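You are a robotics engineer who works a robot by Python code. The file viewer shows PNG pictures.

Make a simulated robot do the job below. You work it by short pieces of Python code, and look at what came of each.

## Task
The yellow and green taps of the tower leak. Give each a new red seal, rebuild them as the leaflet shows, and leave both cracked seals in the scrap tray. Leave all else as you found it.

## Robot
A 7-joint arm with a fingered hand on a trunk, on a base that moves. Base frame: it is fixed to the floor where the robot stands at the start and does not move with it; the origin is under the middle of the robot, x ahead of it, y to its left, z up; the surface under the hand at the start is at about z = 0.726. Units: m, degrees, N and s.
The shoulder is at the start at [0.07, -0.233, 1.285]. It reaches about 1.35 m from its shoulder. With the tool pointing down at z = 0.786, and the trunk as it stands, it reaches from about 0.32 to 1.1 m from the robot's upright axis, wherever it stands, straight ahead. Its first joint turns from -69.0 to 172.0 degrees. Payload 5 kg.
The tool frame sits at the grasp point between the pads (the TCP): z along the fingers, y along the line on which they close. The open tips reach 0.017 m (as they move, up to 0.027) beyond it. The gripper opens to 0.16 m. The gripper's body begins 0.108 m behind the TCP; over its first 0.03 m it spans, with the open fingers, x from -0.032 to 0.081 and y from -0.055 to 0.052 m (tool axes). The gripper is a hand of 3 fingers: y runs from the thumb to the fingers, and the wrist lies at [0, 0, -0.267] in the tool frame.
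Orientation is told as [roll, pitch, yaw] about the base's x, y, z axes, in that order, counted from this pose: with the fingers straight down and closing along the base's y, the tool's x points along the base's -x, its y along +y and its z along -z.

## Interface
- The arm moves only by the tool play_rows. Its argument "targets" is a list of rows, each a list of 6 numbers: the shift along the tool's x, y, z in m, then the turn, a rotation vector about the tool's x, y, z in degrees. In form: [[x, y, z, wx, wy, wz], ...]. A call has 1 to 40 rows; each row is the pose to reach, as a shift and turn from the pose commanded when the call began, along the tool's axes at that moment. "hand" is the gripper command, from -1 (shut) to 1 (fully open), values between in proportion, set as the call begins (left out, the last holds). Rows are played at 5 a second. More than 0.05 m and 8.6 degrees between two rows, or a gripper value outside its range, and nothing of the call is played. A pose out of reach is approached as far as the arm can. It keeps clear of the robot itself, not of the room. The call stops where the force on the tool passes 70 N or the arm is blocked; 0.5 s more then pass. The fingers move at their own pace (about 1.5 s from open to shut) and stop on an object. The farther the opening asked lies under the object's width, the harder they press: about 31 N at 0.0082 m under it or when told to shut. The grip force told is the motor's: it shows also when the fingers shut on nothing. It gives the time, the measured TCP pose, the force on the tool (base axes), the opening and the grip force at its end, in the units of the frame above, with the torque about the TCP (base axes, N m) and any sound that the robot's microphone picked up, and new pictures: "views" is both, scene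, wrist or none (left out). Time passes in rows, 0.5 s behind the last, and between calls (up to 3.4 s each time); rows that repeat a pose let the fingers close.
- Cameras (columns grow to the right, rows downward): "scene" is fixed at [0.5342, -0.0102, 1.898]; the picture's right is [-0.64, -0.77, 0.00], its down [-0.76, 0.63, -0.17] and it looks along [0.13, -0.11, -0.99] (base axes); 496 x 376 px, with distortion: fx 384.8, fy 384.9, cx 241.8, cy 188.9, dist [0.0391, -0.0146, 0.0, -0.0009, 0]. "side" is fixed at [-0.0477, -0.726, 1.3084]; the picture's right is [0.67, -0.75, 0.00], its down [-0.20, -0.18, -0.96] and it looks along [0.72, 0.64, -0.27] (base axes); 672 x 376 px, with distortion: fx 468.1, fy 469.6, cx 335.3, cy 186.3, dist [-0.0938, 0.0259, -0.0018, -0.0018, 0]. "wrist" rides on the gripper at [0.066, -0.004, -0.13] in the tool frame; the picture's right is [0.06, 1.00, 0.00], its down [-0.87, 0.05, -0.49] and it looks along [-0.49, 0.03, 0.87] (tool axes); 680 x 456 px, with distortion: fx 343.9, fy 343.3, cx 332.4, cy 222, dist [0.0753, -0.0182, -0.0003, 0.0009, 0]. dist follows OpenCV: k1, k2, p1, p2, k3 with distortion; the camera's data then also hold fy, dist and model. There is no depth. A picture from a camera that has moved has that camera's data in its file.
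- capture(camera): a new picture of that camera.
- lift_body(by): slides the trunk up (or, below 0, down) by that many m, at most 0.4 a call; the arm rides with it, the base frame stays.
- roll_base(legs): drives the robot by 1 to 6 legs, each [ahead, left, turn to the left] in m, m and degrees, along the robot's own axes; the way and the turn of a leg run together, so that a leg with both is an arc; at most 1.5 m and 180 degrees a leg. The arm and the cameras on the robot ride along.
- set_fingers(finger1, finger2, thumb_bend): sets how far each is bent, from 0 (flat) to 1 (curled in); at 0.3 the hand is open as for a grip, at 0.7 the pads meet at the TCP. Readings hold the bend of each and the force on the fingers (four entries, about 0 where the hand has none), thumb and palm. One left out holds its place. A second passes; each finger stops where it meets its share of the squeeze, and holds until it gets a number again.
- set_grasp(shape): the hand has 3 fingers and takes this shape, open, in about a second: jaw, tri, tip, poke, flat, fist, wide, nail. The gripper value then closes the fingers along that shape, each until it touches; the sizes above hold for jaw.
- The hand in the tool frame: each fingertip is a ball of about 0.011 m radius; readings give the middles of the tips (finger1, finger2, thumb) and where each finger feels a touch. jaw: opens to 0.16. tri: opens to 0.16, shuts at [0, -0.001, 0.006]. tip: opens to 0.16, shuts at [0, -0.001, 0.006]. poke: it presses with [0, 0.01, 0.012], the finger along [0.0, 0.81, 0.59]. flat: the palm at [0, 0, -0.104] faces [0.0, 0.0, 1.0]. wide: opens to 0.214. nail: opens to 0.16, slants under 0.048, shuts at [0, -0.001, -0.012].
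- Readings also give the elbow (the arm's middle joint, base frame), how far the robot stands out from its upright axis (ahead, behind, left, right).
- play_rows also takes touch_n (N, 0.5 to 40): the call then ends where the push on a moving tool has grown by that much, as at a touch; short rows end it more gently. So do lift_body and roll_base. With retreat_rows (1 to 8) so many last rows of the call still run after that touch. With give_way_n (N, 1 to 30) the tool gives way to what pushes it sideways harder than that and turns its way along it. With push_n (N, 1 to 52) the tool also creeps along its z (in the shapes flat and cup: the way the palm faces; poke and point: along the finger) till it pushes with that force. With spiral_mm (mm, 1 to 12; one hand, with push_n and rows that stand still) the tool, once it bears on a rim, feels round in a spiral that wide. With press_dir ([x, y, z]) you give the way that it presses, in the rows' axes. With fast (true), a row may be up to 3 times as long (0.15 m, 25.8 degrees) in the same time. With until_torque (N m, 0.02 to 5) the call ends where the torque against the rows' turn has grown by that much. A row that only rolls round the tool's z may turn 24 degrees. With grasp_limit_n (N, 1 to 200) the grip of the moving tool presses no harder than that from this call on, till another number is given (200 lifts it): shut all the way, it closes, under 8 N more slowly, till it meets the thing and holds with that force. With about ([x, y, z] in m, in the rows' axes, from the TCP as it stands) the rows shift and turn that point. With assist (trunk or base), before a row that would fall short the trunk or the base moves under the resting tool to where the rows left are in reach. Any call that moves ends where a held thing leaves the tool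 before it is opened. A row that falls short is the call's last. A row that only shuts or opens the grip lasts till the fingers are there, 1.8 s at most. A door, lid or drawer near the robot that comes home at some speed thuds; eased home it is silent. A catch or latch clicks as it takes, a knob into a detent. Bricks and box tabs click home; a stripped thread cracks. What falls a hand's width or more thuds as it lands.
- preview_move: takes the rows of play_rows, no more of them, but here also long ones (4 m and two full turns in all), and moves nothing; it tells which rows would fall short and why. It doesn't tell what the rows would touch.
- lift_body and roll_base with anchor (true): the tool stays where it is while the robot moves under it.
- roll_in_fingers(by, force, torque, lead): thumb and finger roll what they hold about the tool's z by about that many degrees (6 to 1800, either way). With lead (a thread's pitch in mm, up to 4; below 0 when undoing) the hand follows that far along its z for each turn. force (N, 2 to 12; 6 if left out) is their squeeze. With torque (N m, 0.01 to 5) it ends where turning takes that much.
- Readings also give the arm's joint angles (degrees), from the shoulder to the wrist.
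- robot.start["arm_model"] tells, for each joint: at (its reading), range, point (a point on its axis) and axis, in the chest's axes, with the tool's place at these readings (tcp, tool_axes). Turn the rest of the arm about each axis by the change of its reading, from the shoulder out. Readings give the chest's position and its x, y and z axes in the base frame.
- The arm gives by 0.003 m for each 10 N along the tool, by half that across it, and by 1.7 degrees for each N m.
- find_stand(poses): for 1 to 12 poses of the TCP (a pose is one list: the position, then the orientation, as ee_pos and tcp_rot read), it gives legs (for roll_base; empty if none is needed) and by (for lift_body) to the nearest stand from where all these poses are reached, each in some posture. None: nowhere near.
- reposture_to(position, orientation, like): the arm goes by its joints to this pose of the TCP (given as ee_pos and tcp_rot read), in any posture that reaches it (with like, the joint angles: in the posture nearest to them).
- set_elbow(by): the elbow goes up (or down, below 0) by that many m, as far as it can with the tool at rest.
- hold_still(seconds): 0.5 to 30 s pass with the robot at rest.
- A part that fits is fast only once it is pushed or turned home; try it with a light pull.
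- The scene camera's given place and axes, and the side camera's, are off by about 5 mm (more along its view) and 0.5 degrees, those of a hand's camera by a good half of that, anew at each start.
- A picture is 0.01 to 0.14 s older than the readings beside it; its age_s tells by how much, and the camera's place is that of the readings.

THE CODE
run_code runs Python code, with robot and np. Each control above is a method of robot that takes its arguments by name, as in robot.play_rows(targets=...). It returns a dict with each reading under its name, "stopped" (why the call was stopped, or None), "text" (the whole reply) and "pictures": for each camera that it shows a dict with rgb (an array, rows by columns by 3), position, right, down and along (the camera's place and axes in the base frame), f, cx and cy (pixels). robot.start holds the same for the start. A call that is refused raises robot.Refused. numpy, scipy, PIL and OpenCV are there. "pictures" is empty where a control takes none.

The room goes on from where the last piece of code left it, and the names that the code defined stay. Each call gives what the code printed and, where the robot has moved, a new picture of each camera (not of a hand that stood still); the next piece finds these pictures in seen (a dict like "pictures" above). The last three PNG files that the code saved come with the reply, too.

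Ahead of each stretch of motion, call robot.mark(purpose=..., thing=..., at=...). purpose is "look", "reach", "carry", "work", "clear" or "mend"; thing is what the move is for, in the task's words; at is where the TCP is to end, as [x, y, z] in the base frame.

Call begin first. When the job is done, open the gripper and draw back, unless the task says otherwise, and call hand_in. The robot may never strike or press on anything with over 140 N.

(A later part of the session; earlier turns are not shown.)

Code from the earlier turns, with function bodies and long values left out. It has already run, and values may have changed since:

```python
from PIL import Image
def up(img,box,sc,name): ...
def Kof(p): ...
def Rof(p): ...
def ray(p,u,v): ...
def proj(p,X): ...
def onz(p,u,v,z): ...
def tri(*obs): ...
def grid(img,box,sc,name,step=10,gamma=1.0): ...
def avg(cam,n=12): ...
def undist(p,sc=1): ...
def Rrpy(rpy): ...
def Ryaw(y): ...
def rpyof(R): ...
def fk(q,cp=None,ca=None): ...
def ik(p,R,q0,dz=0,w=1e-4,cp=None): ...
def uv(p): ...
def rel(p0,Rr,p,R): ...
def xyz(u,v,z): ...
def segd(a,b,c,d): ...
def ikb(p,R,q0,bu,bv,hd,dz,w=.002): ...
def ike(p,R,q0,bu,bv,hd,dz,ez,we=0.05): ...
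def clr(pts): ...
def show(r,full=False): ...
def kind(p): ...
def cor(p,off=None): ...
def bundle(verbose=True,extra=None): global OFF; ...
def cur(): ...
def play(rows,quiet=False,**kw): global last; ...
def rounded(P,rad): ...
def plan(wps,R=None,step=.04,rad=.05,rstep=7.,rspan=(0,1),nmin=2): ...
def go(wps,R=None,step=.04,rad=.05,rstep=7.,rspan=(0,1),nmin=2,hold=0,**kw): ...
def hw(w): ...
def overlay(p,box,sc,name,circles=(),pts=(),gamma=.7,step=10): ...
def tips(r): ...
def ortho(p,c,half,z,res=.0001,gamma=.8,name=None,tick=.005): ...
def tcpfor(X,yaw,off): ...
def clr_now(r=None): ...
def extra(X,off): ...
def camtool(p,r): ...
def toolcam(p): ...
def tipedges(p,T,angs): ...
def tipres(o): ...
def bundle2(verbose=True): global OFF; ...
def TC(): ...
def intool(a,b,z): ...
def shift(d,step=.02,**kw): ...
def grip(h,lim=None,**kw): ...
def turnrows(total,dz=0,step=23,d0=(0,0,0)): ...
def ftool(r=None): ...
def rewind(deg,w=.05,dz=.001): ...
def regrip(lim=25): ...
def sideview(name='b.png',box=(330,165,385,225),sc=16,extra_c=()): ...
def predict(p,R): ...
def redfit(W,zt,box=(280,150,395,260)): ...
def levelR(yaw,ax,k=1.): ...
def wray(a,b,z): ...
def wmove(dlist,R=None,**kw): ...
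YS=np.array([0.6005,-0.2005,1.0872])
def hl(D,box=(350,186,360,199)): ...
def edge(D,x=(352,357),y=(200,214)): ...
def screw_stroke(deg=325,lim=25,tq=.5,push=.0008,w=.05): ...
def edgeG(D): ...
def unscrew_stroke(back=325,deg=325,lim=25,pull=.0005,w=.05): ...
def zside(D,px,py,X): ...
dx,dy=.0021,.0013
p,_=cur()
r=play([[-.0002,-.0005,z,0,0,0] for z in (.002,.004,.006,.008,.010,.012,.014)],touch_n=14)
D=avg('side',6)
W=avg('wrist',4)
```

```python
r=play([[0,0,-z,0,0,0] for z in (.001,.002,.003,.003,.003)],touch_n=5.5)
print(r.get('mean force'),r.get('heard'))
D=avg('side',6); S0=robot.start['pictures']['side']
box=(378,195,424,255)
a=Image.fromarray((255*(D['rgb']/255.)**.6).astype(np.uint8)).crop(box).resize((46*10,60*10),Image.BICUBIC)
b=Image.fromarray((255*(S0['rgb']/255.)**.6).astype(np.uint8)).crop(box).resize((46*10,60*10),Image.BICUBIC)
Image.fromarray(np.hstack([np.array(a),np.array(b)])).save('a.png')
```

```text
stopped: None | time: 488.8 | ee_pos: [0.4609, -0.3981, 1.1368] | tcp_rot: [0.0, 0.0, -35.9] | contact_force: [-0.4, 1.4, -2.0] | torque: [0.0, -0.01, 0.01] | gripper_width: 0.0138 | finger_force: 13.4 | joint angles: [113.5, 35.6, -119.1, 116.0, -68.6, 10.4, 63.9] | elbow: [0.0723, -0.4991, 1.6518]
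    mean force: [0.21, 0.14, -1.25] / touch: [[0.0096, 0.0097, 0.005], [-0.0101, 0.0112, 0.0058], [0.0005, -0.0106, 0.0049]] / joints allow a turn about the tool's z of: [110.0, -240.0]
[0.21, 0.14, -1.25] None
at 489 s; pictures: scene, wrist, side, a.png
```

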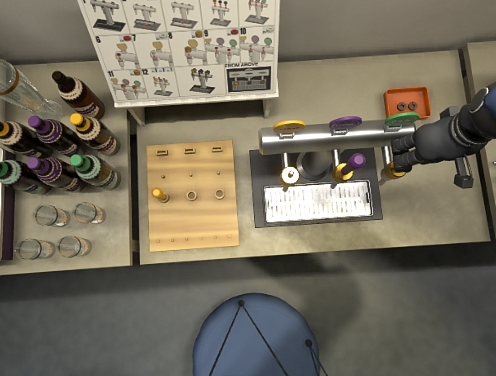

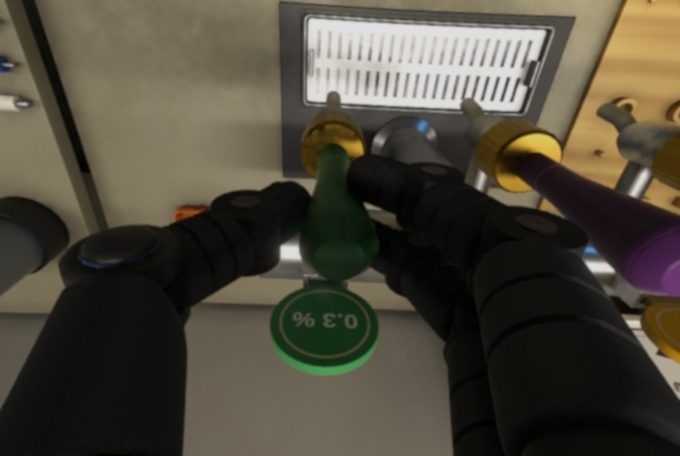

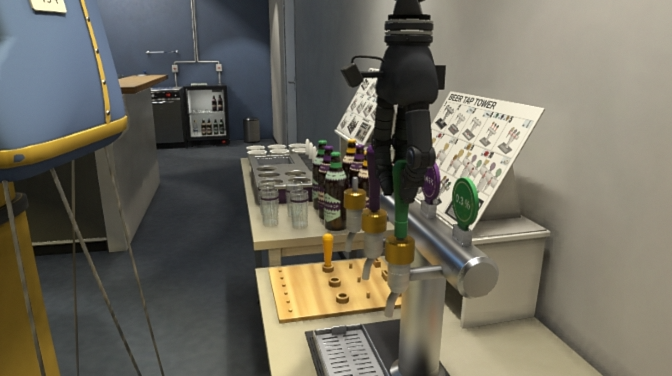

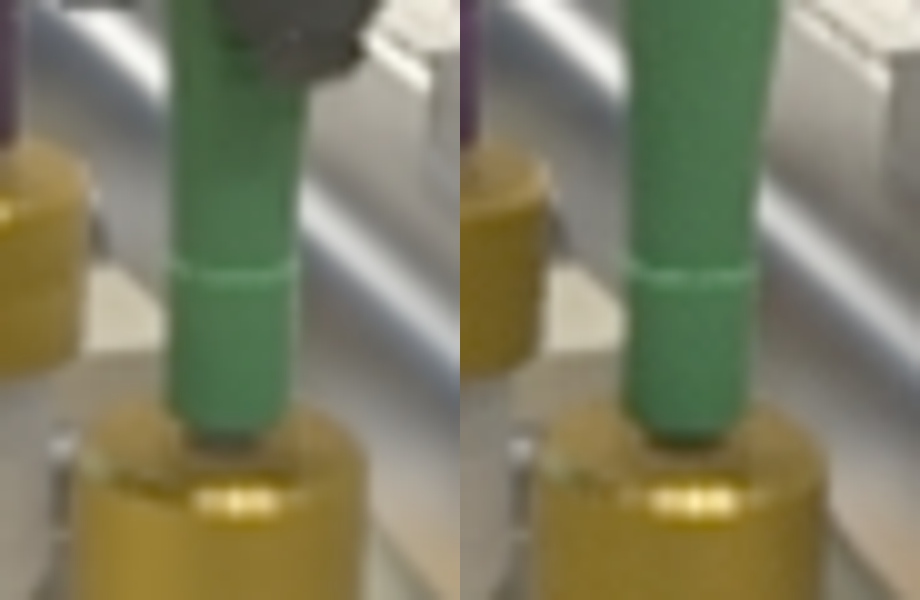

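```python
p,_=cur()
robot.mark(purpose='clear',thing='green handle',at=[float(p[0]),float(p[1]),1.22])
r=grip(hw(.05))
HY=np.array([0.8179,0.0685,0.808])
robot.mark(purpose='reach',thing='yellow handle',at=[float(x) for x in HY])
wps=[np.r_[p[:2],1.235],xyz(.605,.35,1.235),np.r_[HY[:2],1.12],np.r_[HY[:2],.862]]
rows=plan(wps,-36,step=.042,rad=[.035,.10,.10]); print(len(rows))
pv=robot.preview_move(targets=[[float(x) for x in w] for w in rows])['text']; print(pv)
if pv.startswith('every'):
    r=play(rows); print(clr_now())
    W=avg('wrist',4); grid(W['rgb'],(270,90,400,250),5,'a.png',step=10,gamma=.7)
    D=avg('side',6)
    box=(360,130,430,270)
    a=Image.fromarray((255*(D['rgb']/255.)**.6).astype(np.uint8)).crop(box).resize((70*6,140*6),Image.BICUBIC)
    b=Image.fromarray((255*(S0['rgb']/255.)**.6).astype(np.uint8)).crop(box).resize((70*6,140*6),Image.BICUBIC)
    Image.fromarray(np.hstack([np.array(a),np.array(b)])).save('b.png')
```

```text
stopped: None | time: 490.2 | ee_pos: [0.4611, -0.3971, 1.1383] | tcp_rot: [0.0, 0.0, -35.9] | contact_force: [-0.1, 0.0, -0.9] | torque: [0.04, 0.0, 0.01] | gripper_width: 0.0494 | finger_force: 0.1 | joint angles: [113.6, 35.6, -119.1, 116.0, -68.6, 10.5, 63.9] | elbow: [0.0723, -0.4991, 1.6518]
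    mean force: [0.1, -0.14, -0.47] / joints allow a turn about the tool's z of: [110.0, -240.0]
    [0.0, 0.0, 0.1, 0.0, 0.0, 0.0] [[0.0153, 0.0354, 0.007], [-0.0147, 0.0356, 0.0062], [0.0, -0.0372, 0.0045]]
25
every row is in reach
fingertips at the last pose, as now bent (base frame): [[0.827, 0.106, 0.855], [0.852, 0.088, 0.856], [0.796, 0.038, 0.857]]
stopped: None | time: 496.3 | ee_pos: [0.8193, 0.0692, 0.8615] | tcp_rot: [-0.1, 0.0, -35.9] | contact_force: [0.1, 0.3, -0.2] | torque: [0.02, 0.02, 0.0] | gripper_width: 0.0497 | finger_force: 0.1 | joint angles: [84.0, -23.3, -117.9, 73.3, -64.1, 1.6, 84.7] | elbow: [0.5292, -0.1847, 1.41]
    joints allow a turn about the tool's z of: [100.0, -250.0]
(0.263, array([0.538, 0.168, 1.409]), array([0.616, 0.543, 1.222]))
at 496 s; pictures: scene, wrist, side, a.png, b.png
```

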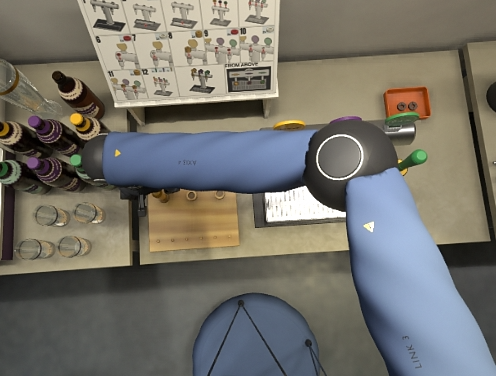

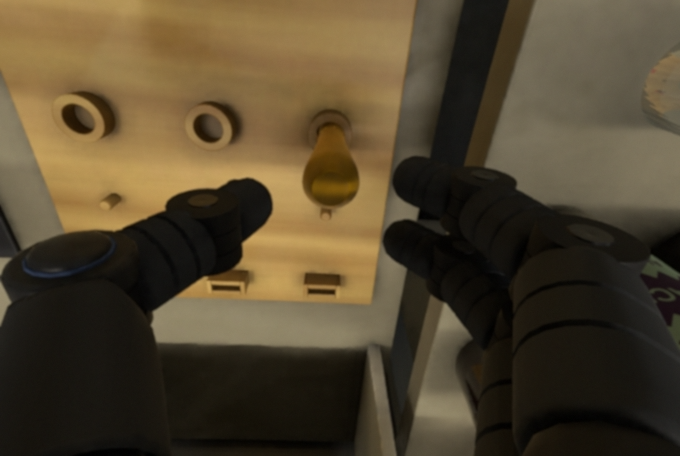

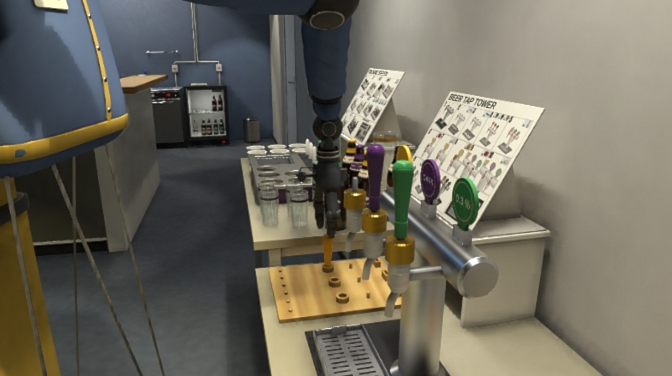

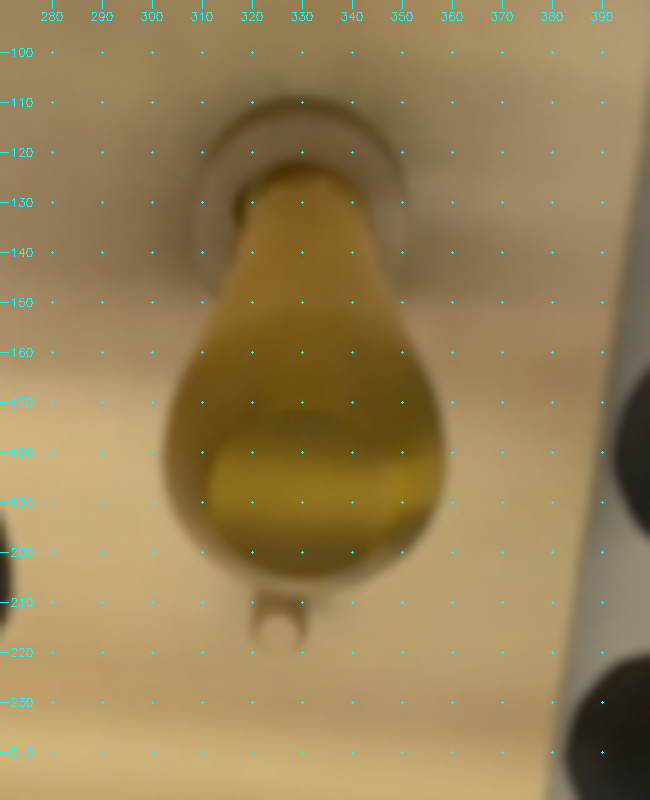

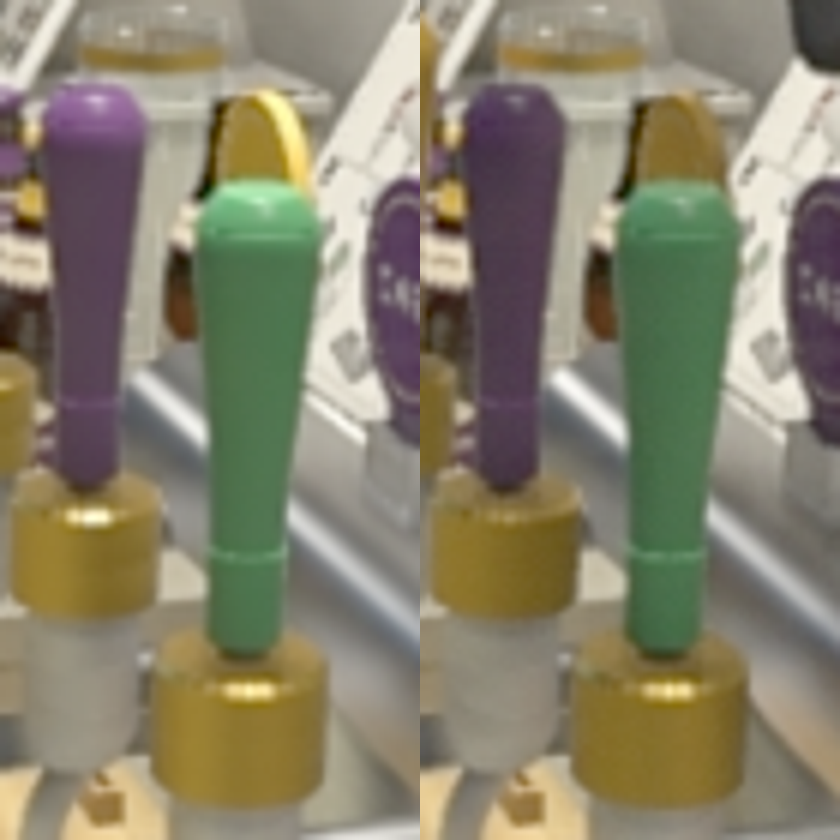

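```python
p,R=cur()
a=intool(330.3,188.5,p[2]-.836); b=intool(330.7,134,p[2]-.7475); print(a,b)
c=a*.62+b*.38
dx,dy=c[0],c[1]-.002
h=p[2]-.8075
r=play([[dx*f,dy*f,z,0,0,0] for f,z in ((.6,.008),(1,.025),(1,h-.012),(1,h-.003),(1,h))],hand=hw(.036))
r=grip(-1,20)
W=avg('wrist',3); grid(W['rgb'],(260,120,420,300),5,'a.png',step=10,gamma=.7)
print(YS)
```

```text
[ 0.0006 -0.001   0.0255] [ 0.003  -0.0011  0.114 ]
stopped: None | time: 497.5 | ee_pos: [0.8152, 0.0662, 0.8088] | tcp_rot: [-0.1, 0.0, -35.9] | contact_force: [0.1, 0.4, 0.0] | torque: [0.01, 0.02, 0.03] | gripper_width: 0.0355 | finger_force: 0.0 | joint angles: [76.2, -22.0, -115.5, 68.5, -66.8, -4.8, 78.8] | elbow: [0.5163, -0.1864, 1.3434]
    joints allow a turn about the tool's z of: [100.0, -250.0]
stopped: None | time: 498.8 | ee_pos: [0.8151, 0.0662, 0.8089] | tcp_rot: [-0.1, 0.0, -35.9] | contact_force: [-0.6, -0.4, 0.4] | torque: [0.0, -0.01, 0.01] | gripper_width: 0.0179 | finger_force: 14.1 | joint angles: [76.2, -22.0, -115.5, 68.6, -66.7, -4.9, 78.8] | elbow: [0.5163, -0.1864, 1.3434]
    mean force: [0.03, 0.12, 0.04] / touch: [[0.0093, 0.0127, 0.0052], [-0.01, 0.0129, 0.0049], [-0.0003, -0.0095, 0.0044]] / joints allow a turn about the tool's z of: [100.0, -250.0]
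    [3.6, 3.5, 0.0, 0.1, 7.4, 0.0] [[0.0154, 0.0181, 0.0057], [-0.0147, 0.0184, 0.0051], [0.0002, -0.018, 0.0039]]
[ 0.6005 -0.2005  1.0872]
at 499 s; pictures: scene, wrist, side, a.png
```

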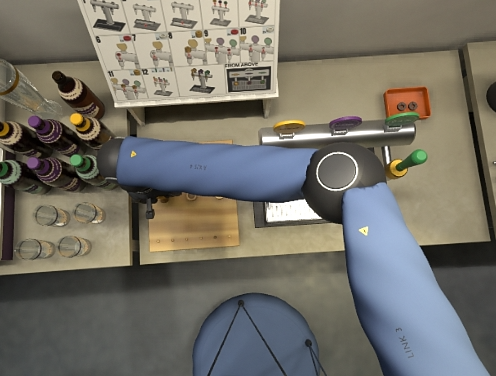

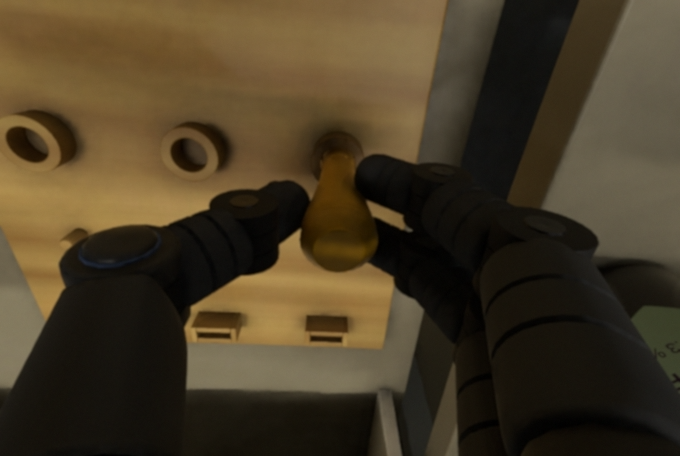

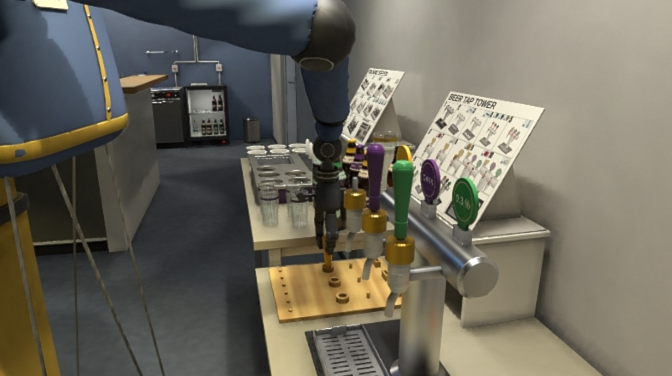

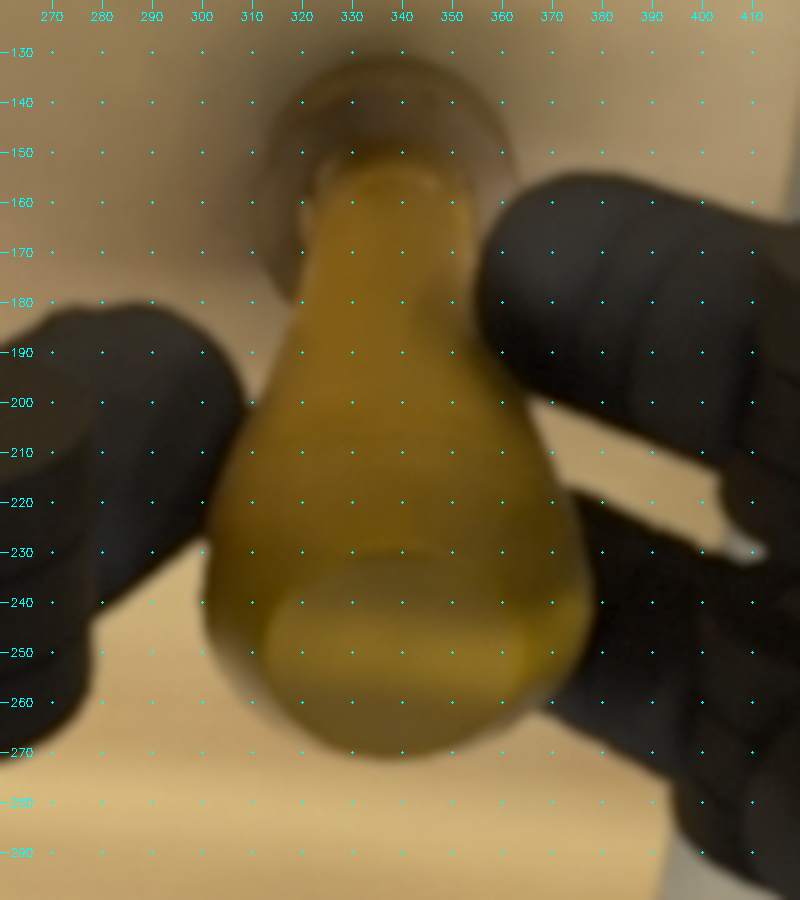

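```python
p,R=cur()
print(intool(339,251,p[2]-.836),intool(338,162,p[2]-.7475))
robot.mark(purpose='carry',thing='yellow handle',at=[float(YS[0]),float(YS[1]),1.141])
T=tcpfor([YS[0],YS[1],1.175],-36,[.0005,.003,0])
r=play([[0,0,-z,0,0,0] for z in (.004,.012,.025)],quiet=True); show(r)
wps=[np.r_[p[:2],1.08],xyz(.607,.36,1.205),np.r_[T[:2],1.205],T]
rows=plan(wps,-36,step=.04,rad=[.10,.08,.025]); rows+=[rows[-1]]; print(len(rows))
pv=robot.preview_move(targets=[[float(x) for x in w] for w in rows])['text']; print(pv)
if pv.startswith('every') and r['finger_force']>8:
    r=play(rows)
    print(r['fingertips'],r['finger forces'])
    W=avg('wrist',6); grid(W['rgb'],(285,100,385,220),7,'a.png',step=10,gamma=.7)
    D=avg('side',8); grid(D['rgb'],(338,140,374,205),14,'b.png',step=5,gamma=.6)
```

```text
[-0.0001  0.0023 -0.0271] [0.0015 0.0033 0.0614]
stopped: None | time: 500.7 | ee_pos: [0.8142, 0.0659, 0.8332] | tcp_rot: [-0.1, 0.0, -35.9] | contact_force: [-0.1, -0.5, -0.4] | torque: [0.0, 0.0, 0.0] | gripper_width: 0.0167 | finger_force: 19.7 | joint angles: [77.8, -21.4, -113.8, 70.7, -68.2, -4.7, 80.0] | elbow: [0.5174, -0.1909, 1.3588]
    touch: [[0.0092, 0.0133, 0.006], [-0.0096, 0.0132, 0.0043], [0.0003, -0.0076, 0.0039]] / joints allow a turn about the tool's z of: [100.0, -250.0]
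19
every row is in reach
fingertips at the last pose, as now bent (base frame): [[0.598, -0.178, 1.168], [0.622, -0.196, 1.169], [0.589, -0.216, 1.171]]
stopped: None | time: 505.7 | ee_pos: [0.5993, -0.2013, 1.1746] | tcp_rot: [0.0, 0.0, -35.9] | contact_force: [0.6, -0.1, 0.0] | torque: [-0.05, -0.03, 0.02] | gripper_width: 0.0166 | finger_force: 19.7 | joint angles: [111.6, 14.8, -109.1, 114.5, -69.5, 13.4, 85.0] | elbow: [0.2651, -0.4325, 1.6706]
    touch: [[0.0091, 0.0126, 0.0044], [-0.0101, 0.0126, 0.005], [-0.0008, -0.008, 0.0036]] / joints allow a turn about the tool's z of: [90.0, -270.0]
[[0.0144, 0.0181, 0.0063], [-0.0147, 0.0184, 0.0051], [-0.0004, -0.018, 0.0039]] [8.9, 9.9, 0.1, 0.0, 17.3, 0.1]
at 506 s; pictures: scene, wrist, side, a.png, b.png
```

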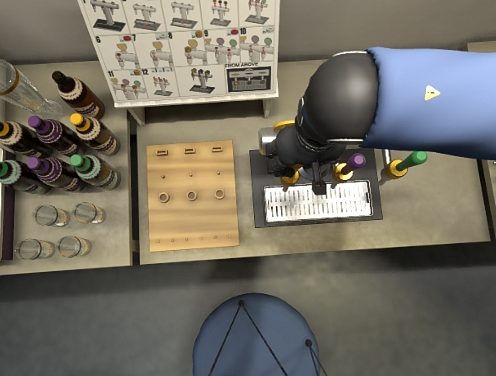

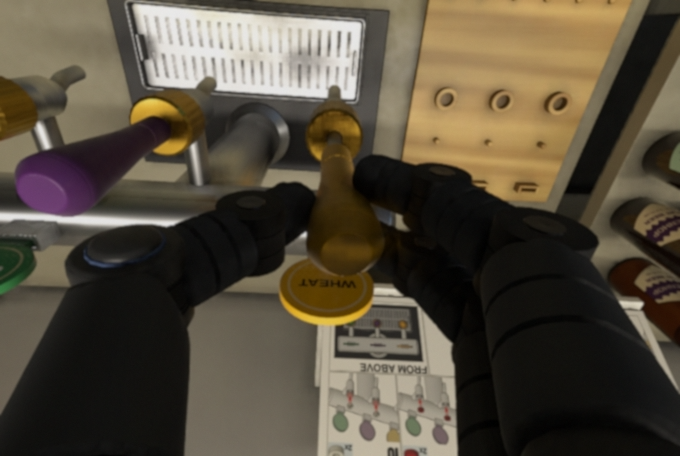

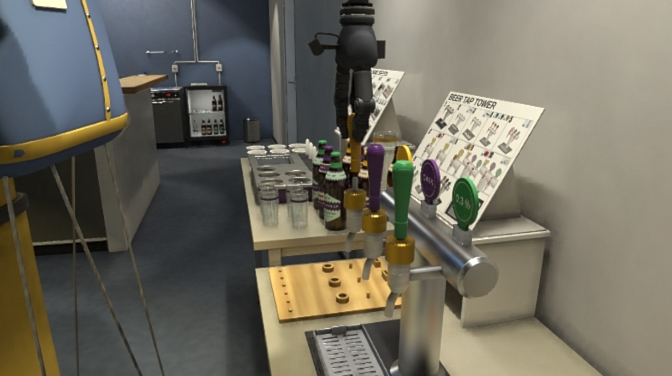

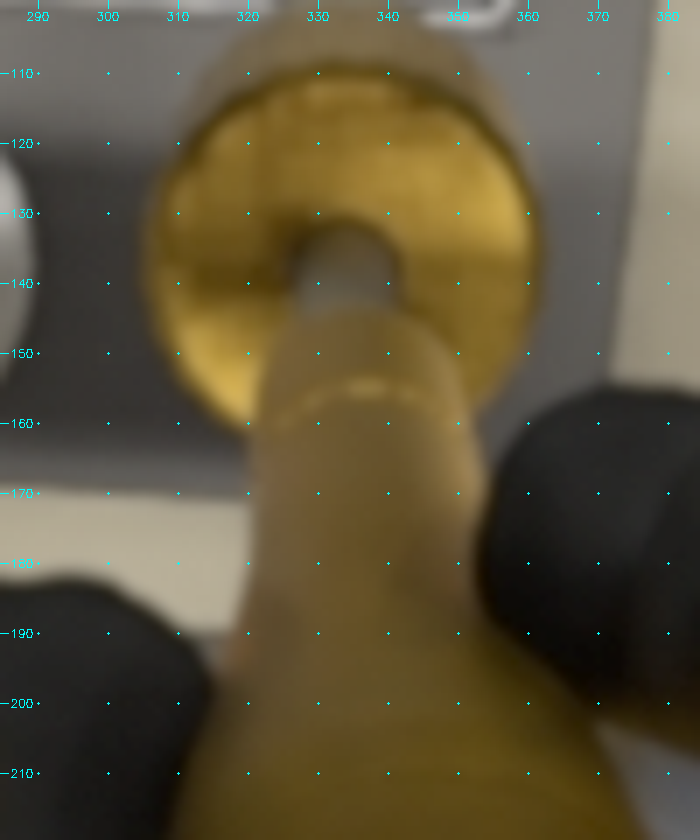

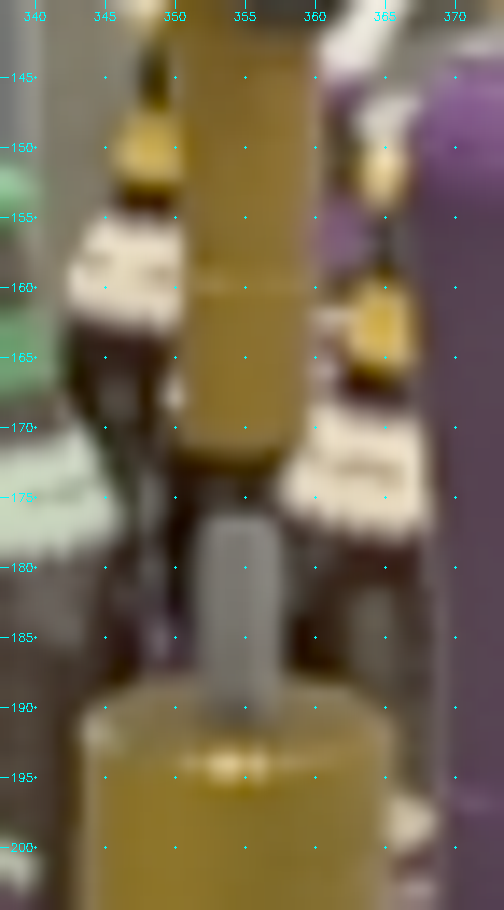

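```python
p,R=cur()
fe=intool(336.2,143,.0754); fs=intool(336.2,155,.0754); co=intool(333.8,137.6,p[2]-1.060); print(fe,fs,co,intool(345,254,-.027))
dx,dy=co[0]-(fe[0]-.0092),co[1]-fs[1]; print(dx,dy)
dx=(dx+.0005)/2
r=play([[dx,dy,z,0,0,0] for z in (.003,.007,.010,.012,.014,.016,.019,.022)],touch_n=3)
print(r['finger forces'],ftool())
W=avg('wrist',6); grid(W['rgb'],(285,110,385,230),7,'a.png',step=10,gamma=.7)
D=avg('side',8); grid(D['rgb'],(338,150,374,210),14,'b.png',step=5,gamma=.6)
```

```text
[0.0083 0.002  0.0754] [0.0009 0.0025 0.0754] [0.0004 0.0013 0.1146] [-0.0013  0.0045 -0.027 ]
0.0013184359192992337 -0.0011896098843986814
stopped: None | time: 507.7 | ee_pos: [0.5977, -0.2032, 1.1521] | tcp_rot: [0.0, 0.0, -35.9] | contact_force: [-0.2, -0.2, -1.0] | torque: [0.02, 0.0, 0.02] | gripper_width: 0.0166 | finger_force: 20.2 | joint angles: [110.0, 14.8, -109.9, 114.6, -69.0, 11.4, 84.9] | elbow: [0.2692, -0.4361, 1.6559]
    touch: [[0.009, 0.0132, 0.0046], [-0.0091, 0.0133, 0.0056], [-0.0005, -0.0086, 0.0031]] / joints allow a turn about the tool's z of: [90.0, -270.0]
[9.1, 10.3, 0.0, 0.0, 17.3, 0.0] [ 0.0447 -0.2793  1.    ]
at 508 s; pictures: scene, wrist, side, a.png, b.png
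```

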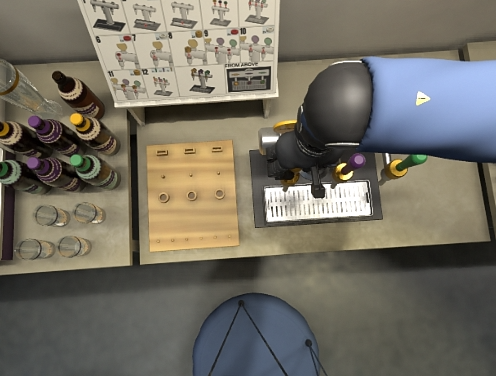

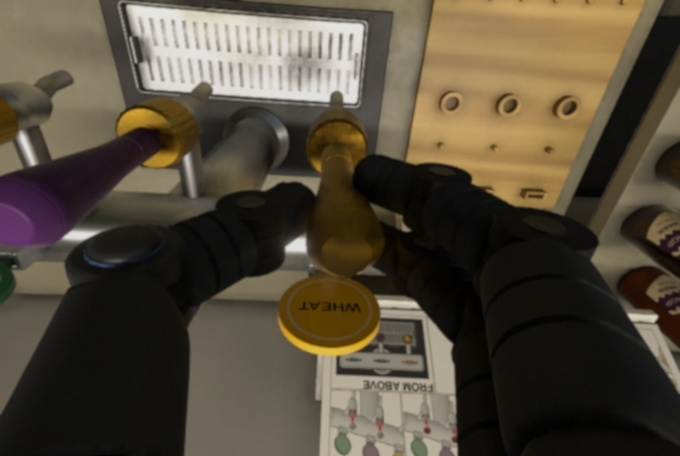

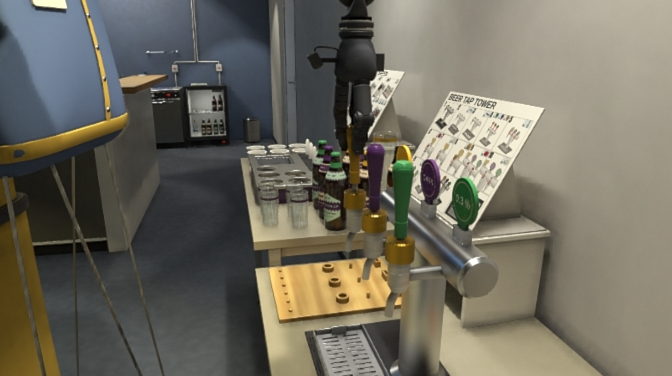

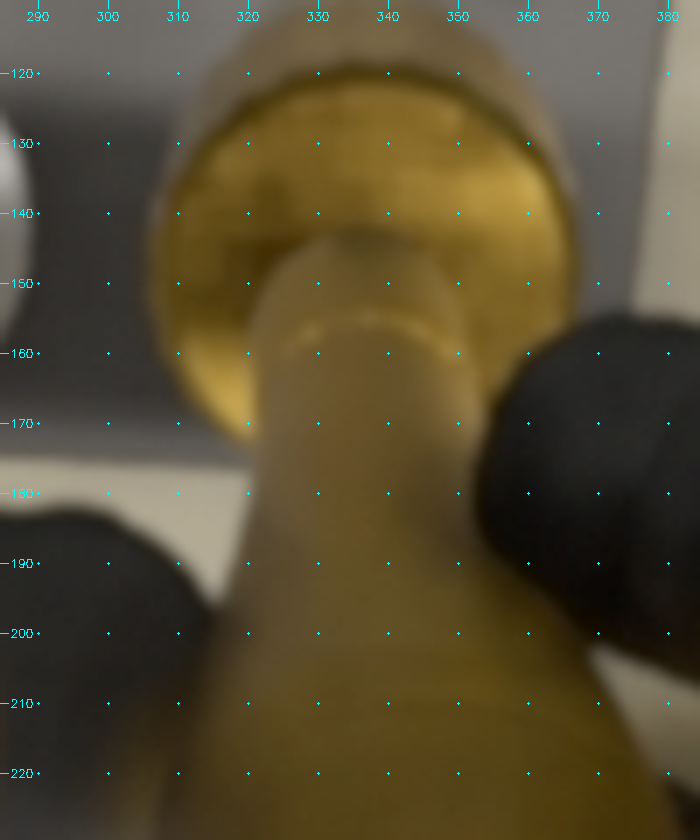

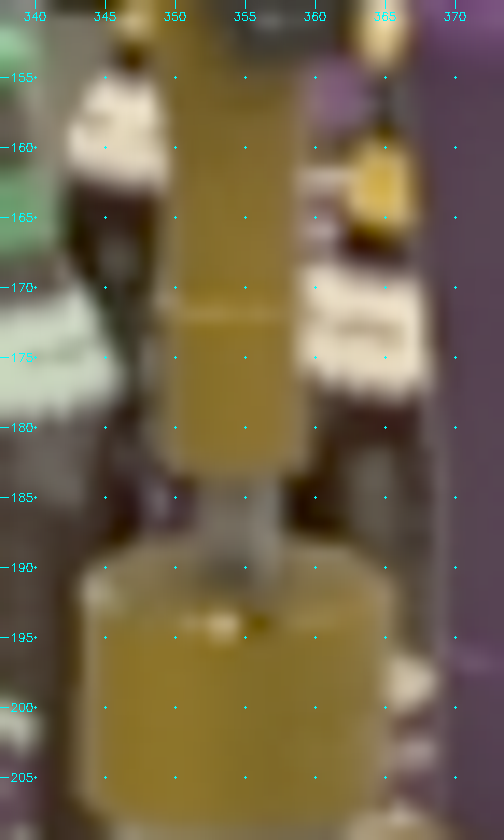

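```python
p,_=cur()
robot.mark(purpose='work',thing='yellow handle',at=[float(p[0]),float(p[1]),1.139])
r=play([[-.0005,0,z,0,0,0] for z in (.002,.004,.006,.008,.010,.012,.014)],touch_n=14)
def cmp(box,sc,name,cam='side',n=8):
    D=avg(cam,n); S0=robot.start['pictures'][cam]; w,h=box[2]-box[0],box[3]-box[1]
    Image.fromarray(np.hstack([np.array(Image.fromarray((255*(X['rgb']/255.)**.6).astype(np.uint8)).crop(box).resize((int(w*sc),int(h*sc)),Image.BICUBIC)) for X in (D,S0)])).save(name)
cmp((338,160,374,215),13,'a.png')
```

```text
stopped: None | time: 509.4 | ee_pos: [0.597, -0.2038, 1.141] | tcp_rot: [0.1, -0.1, -35.9] | contact_force: [-0.3, 0.0, 7.0] | torque: [0.05, -0.02, 0.0] | gripper_width: 0.0166 | finger_force: 19.9 | joint angles: [108.9, 14.6, -110.3, 114.2, -68.7, 10.4, 84.6] | elbow: [0.2723, -0.4421, 1.6485]
    touch: [[0.0091, 0.0126, 0.0048], [-0.0095, 0.0125, 0.0054], [-0.0012, -0.0083, 0.0039]] / joints allow a turn about the tool's z of: [90.0, -270.0] / heard: snap
at 509 s; pictures: scene, wrist, side, a.png
```

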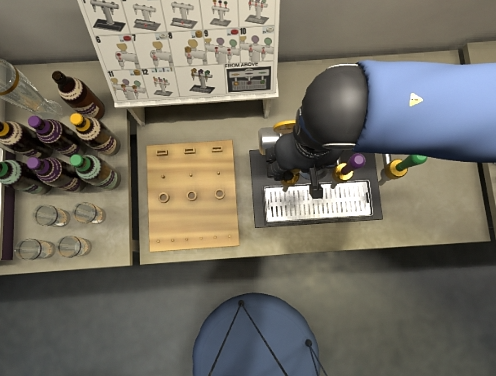

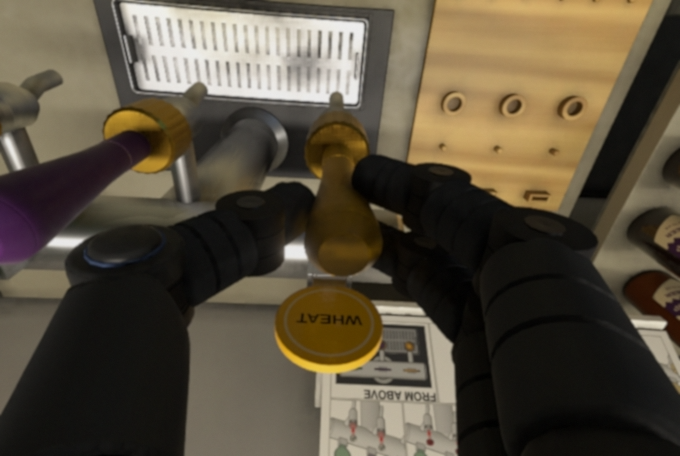

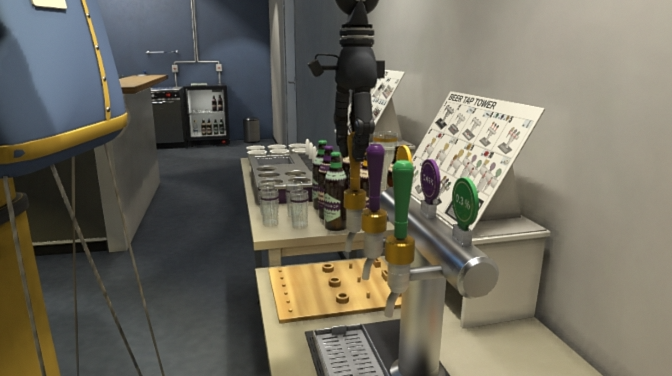

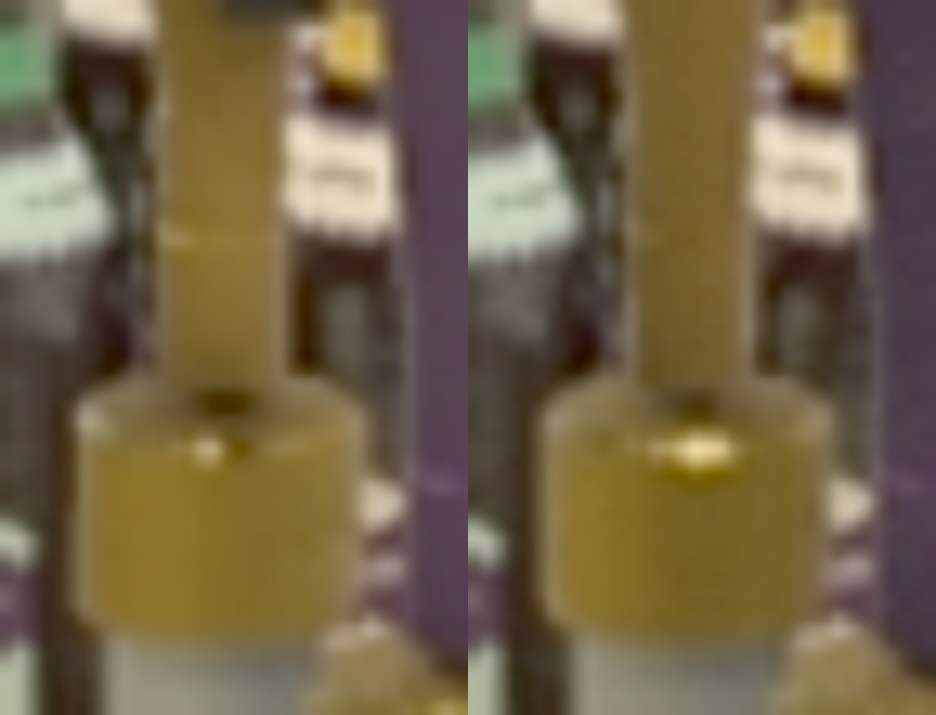

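```python
r=play([[0,0,-z,0,0,0] for z in (.0015,.003,.004,.005,.005,.005)],touch_n=9)
print(r.get('mean force'),r.get('heard'))
cmp((338,160,374,215),13,'a.png')
```

```text
stopped: None | time: 510.8 | ee_pos: [0.5994, -0.2032, 1.1414] | tcp_rot: [-0.1, 0.0, -35.9] | contact_force: [-1.0, -0.2, -5.3] | torque: [0.03, 0.05, 0.02] | gripper_width: 0.0166 | finger_force: 20.5 | joint angles: [109.6, 14.4, -110.6, 114.4, -68.4, 10.8, 84.9] | elbow: [0.2748, -0.4361, 1.6493]
    mean force: [-0.23, 0.0, -5.31] / touch: [[0.0089, 0.0133, 0.0043], [-0.0105, 0.0134, 0.0054], [-0.0009, -0.0096, 0.0035]] / joints allow a turn about the tool's z of: [90.0, -270.0]
[-0.23, 0.0, -5.31] None
at 511 s; pictures: scene, wrist, side, a.png
```

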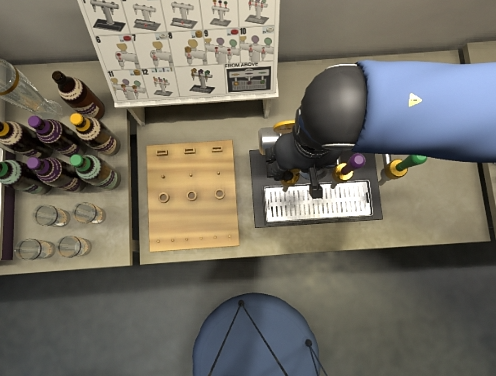

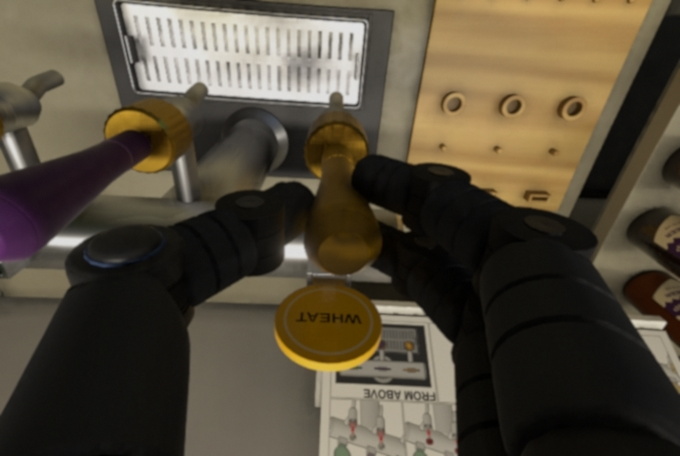

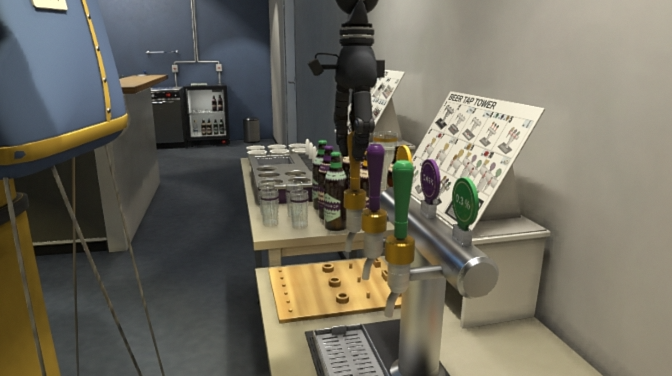

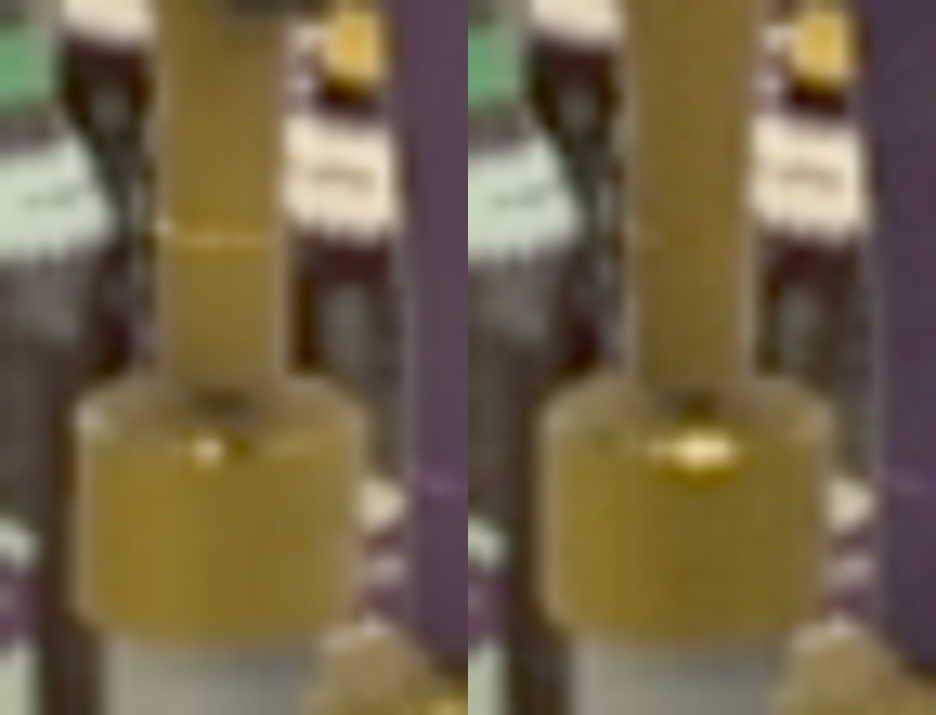

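```python
p,_=cur(); E=xyz(.44,.19,1.29)
robot.mark(purpose='clear',thing='yellow handle',at=[float(x) for x in E])
r=play([[0,0,.0015,0,0,0]]*4,hand=hw(.05))
r=go([np.r_[p[:2],1.225]],step=.03)
r=go([xyz(.56,.19,1.27),E],step=.04,hand=1,hold=1)
cmp((335,120,500,320),2.9,'a.png')
D=avg('scene',6); S0=robot.start['pictures']['scene']
Image.fromarray(np.vstack([D['rgb'],S0['rgb']])).resize((744,1128),Image.BICUBIC).save('b.png')
D=avg('side',8); print(edge(D),edgeG(D),edge(robot.start['pictures']['side']),edgeG(robot.start['pictures']['side']))
Image.fromarray(np.vstack([D['rgb'],robot.start['pictures']['side']['rgb']])).save('c.png')
```

```text
stopped: None | time: 512.0 | ee_pos: [0.5997, -0.203, 1.1418] | tcp_rot: [0.0, 0.0, -35.9] | contact_force: [-0.4, -0.2, 0.4] | torque: [0.01, -0.01, 0.01] | gripper_width: 0.0479 | finger_force: 0.1 | joint angles: [109.6, 14.4, -110.6, 114.3, -68.4, 10.8, 84.9] | elbow: [0.2748, -0.4361, 1.6493]
    mean force: [0.05, -0.1, -0.9] / joints allow a turn about the tool's z of: [90.0, -270.0]
stopped: None | time: 513.4 | ee_pos: [0.5973, -0.2038, 1.2246] | tcp_rot: [0.1, -0.1, -35.9] | contact_force: [-0.2, 0.4, -0.2] | torque: [0.01, -0.04, 0.0] | gripper_width: 0.0491 | finger_force: 0.1 | joint angles: [115.0, 15.8, -106.5, 114.7, -71.5, 17.7, 84.6] | elbow: [0.2519, -0.4306, 1.7052]
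    joints allow a turn about the tool's z of: [90.0, -260.0]
stopped: None | time: 515.2 | ee_pos: [0.4675, -0.105, 1.2928] | tcp_rot: [-0.1, 0.0, -35.8] | contact_force: [0.4, -0.2, 0.7] | torque: [0.01, 0.02, -0.02] | gripper_width: 0.159 | finger_force: 0.1 | joint angles: [124.5, 19.1, -100.1, 135.2, -67.5, 23.6, 104.2] | elbow: [0.194, -0.4069, 1.7808]
    joints allow a turn about the tool's z of: [60.0, -270.0]
209.34 264.42 209.39 264.36
at 515 s; pictures: scene, wrist, side, a.png, b.png, c.png
```

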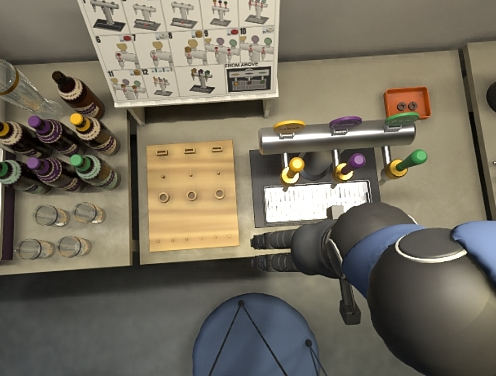

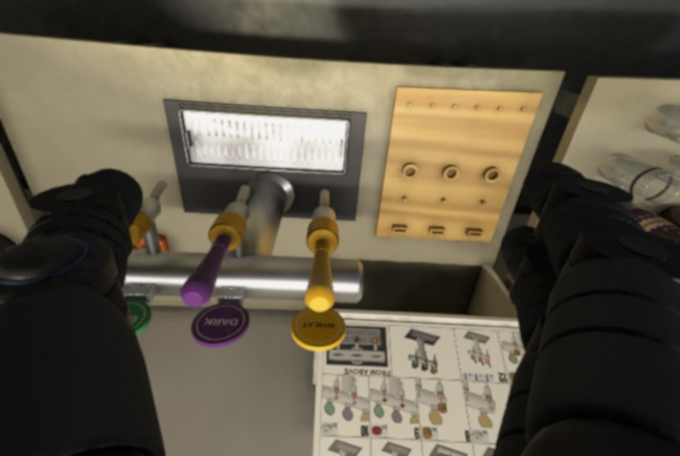

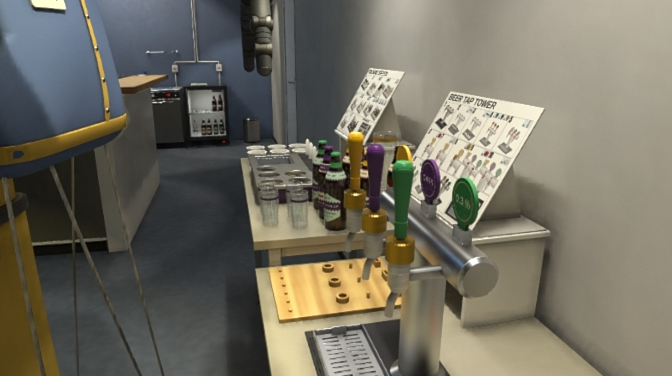

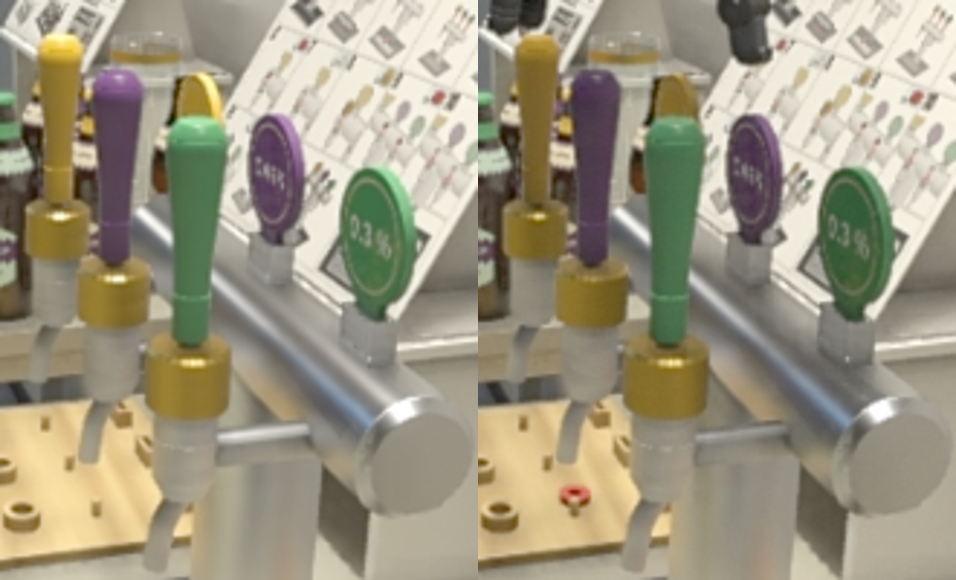

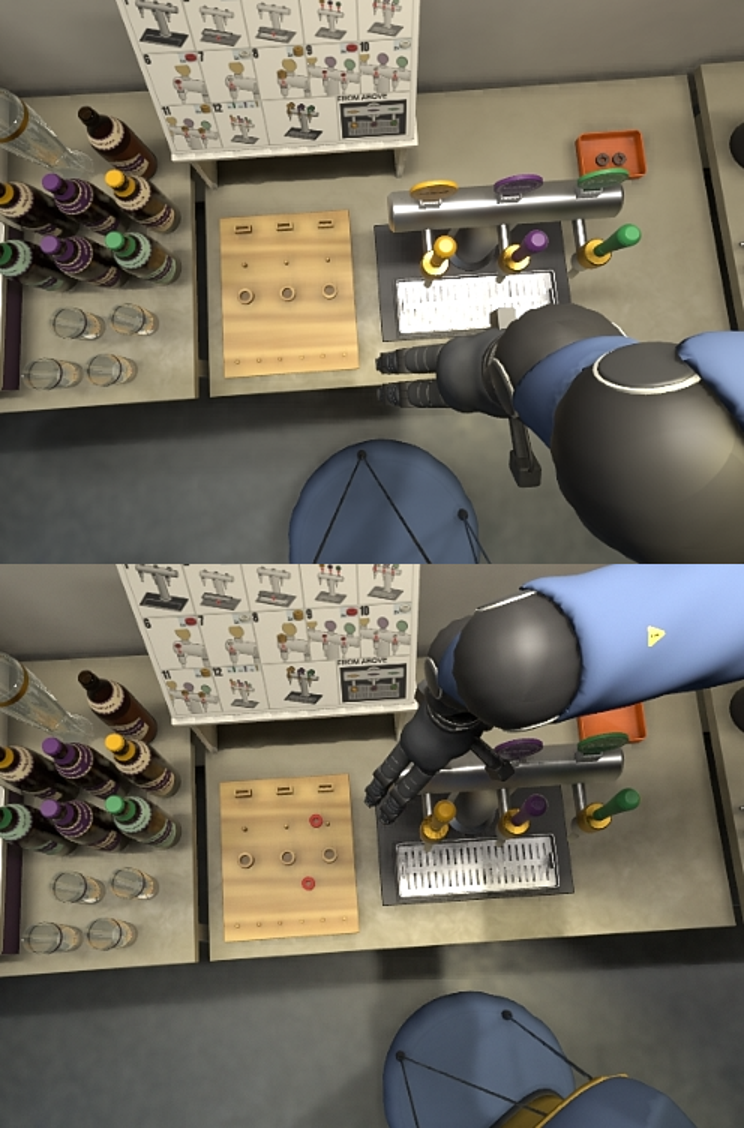

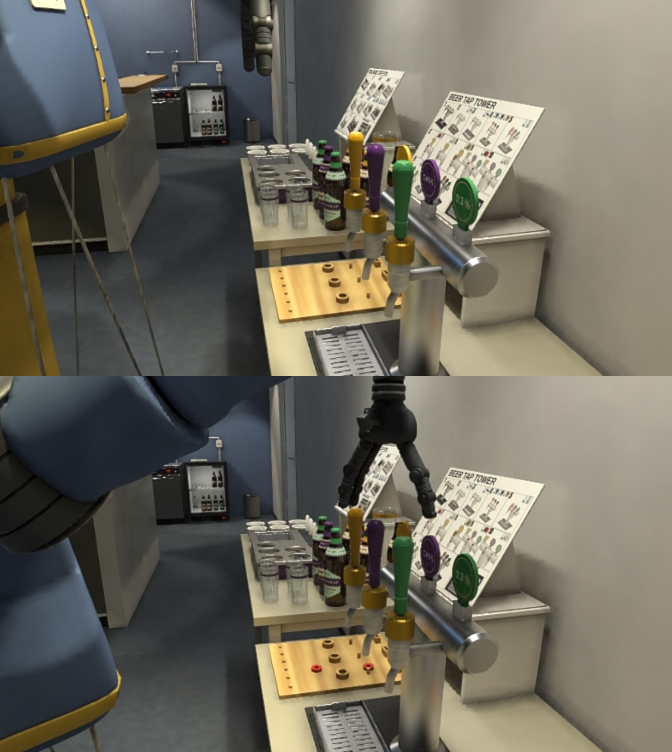

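Request:
hand_in()

```text
Handed in.
```

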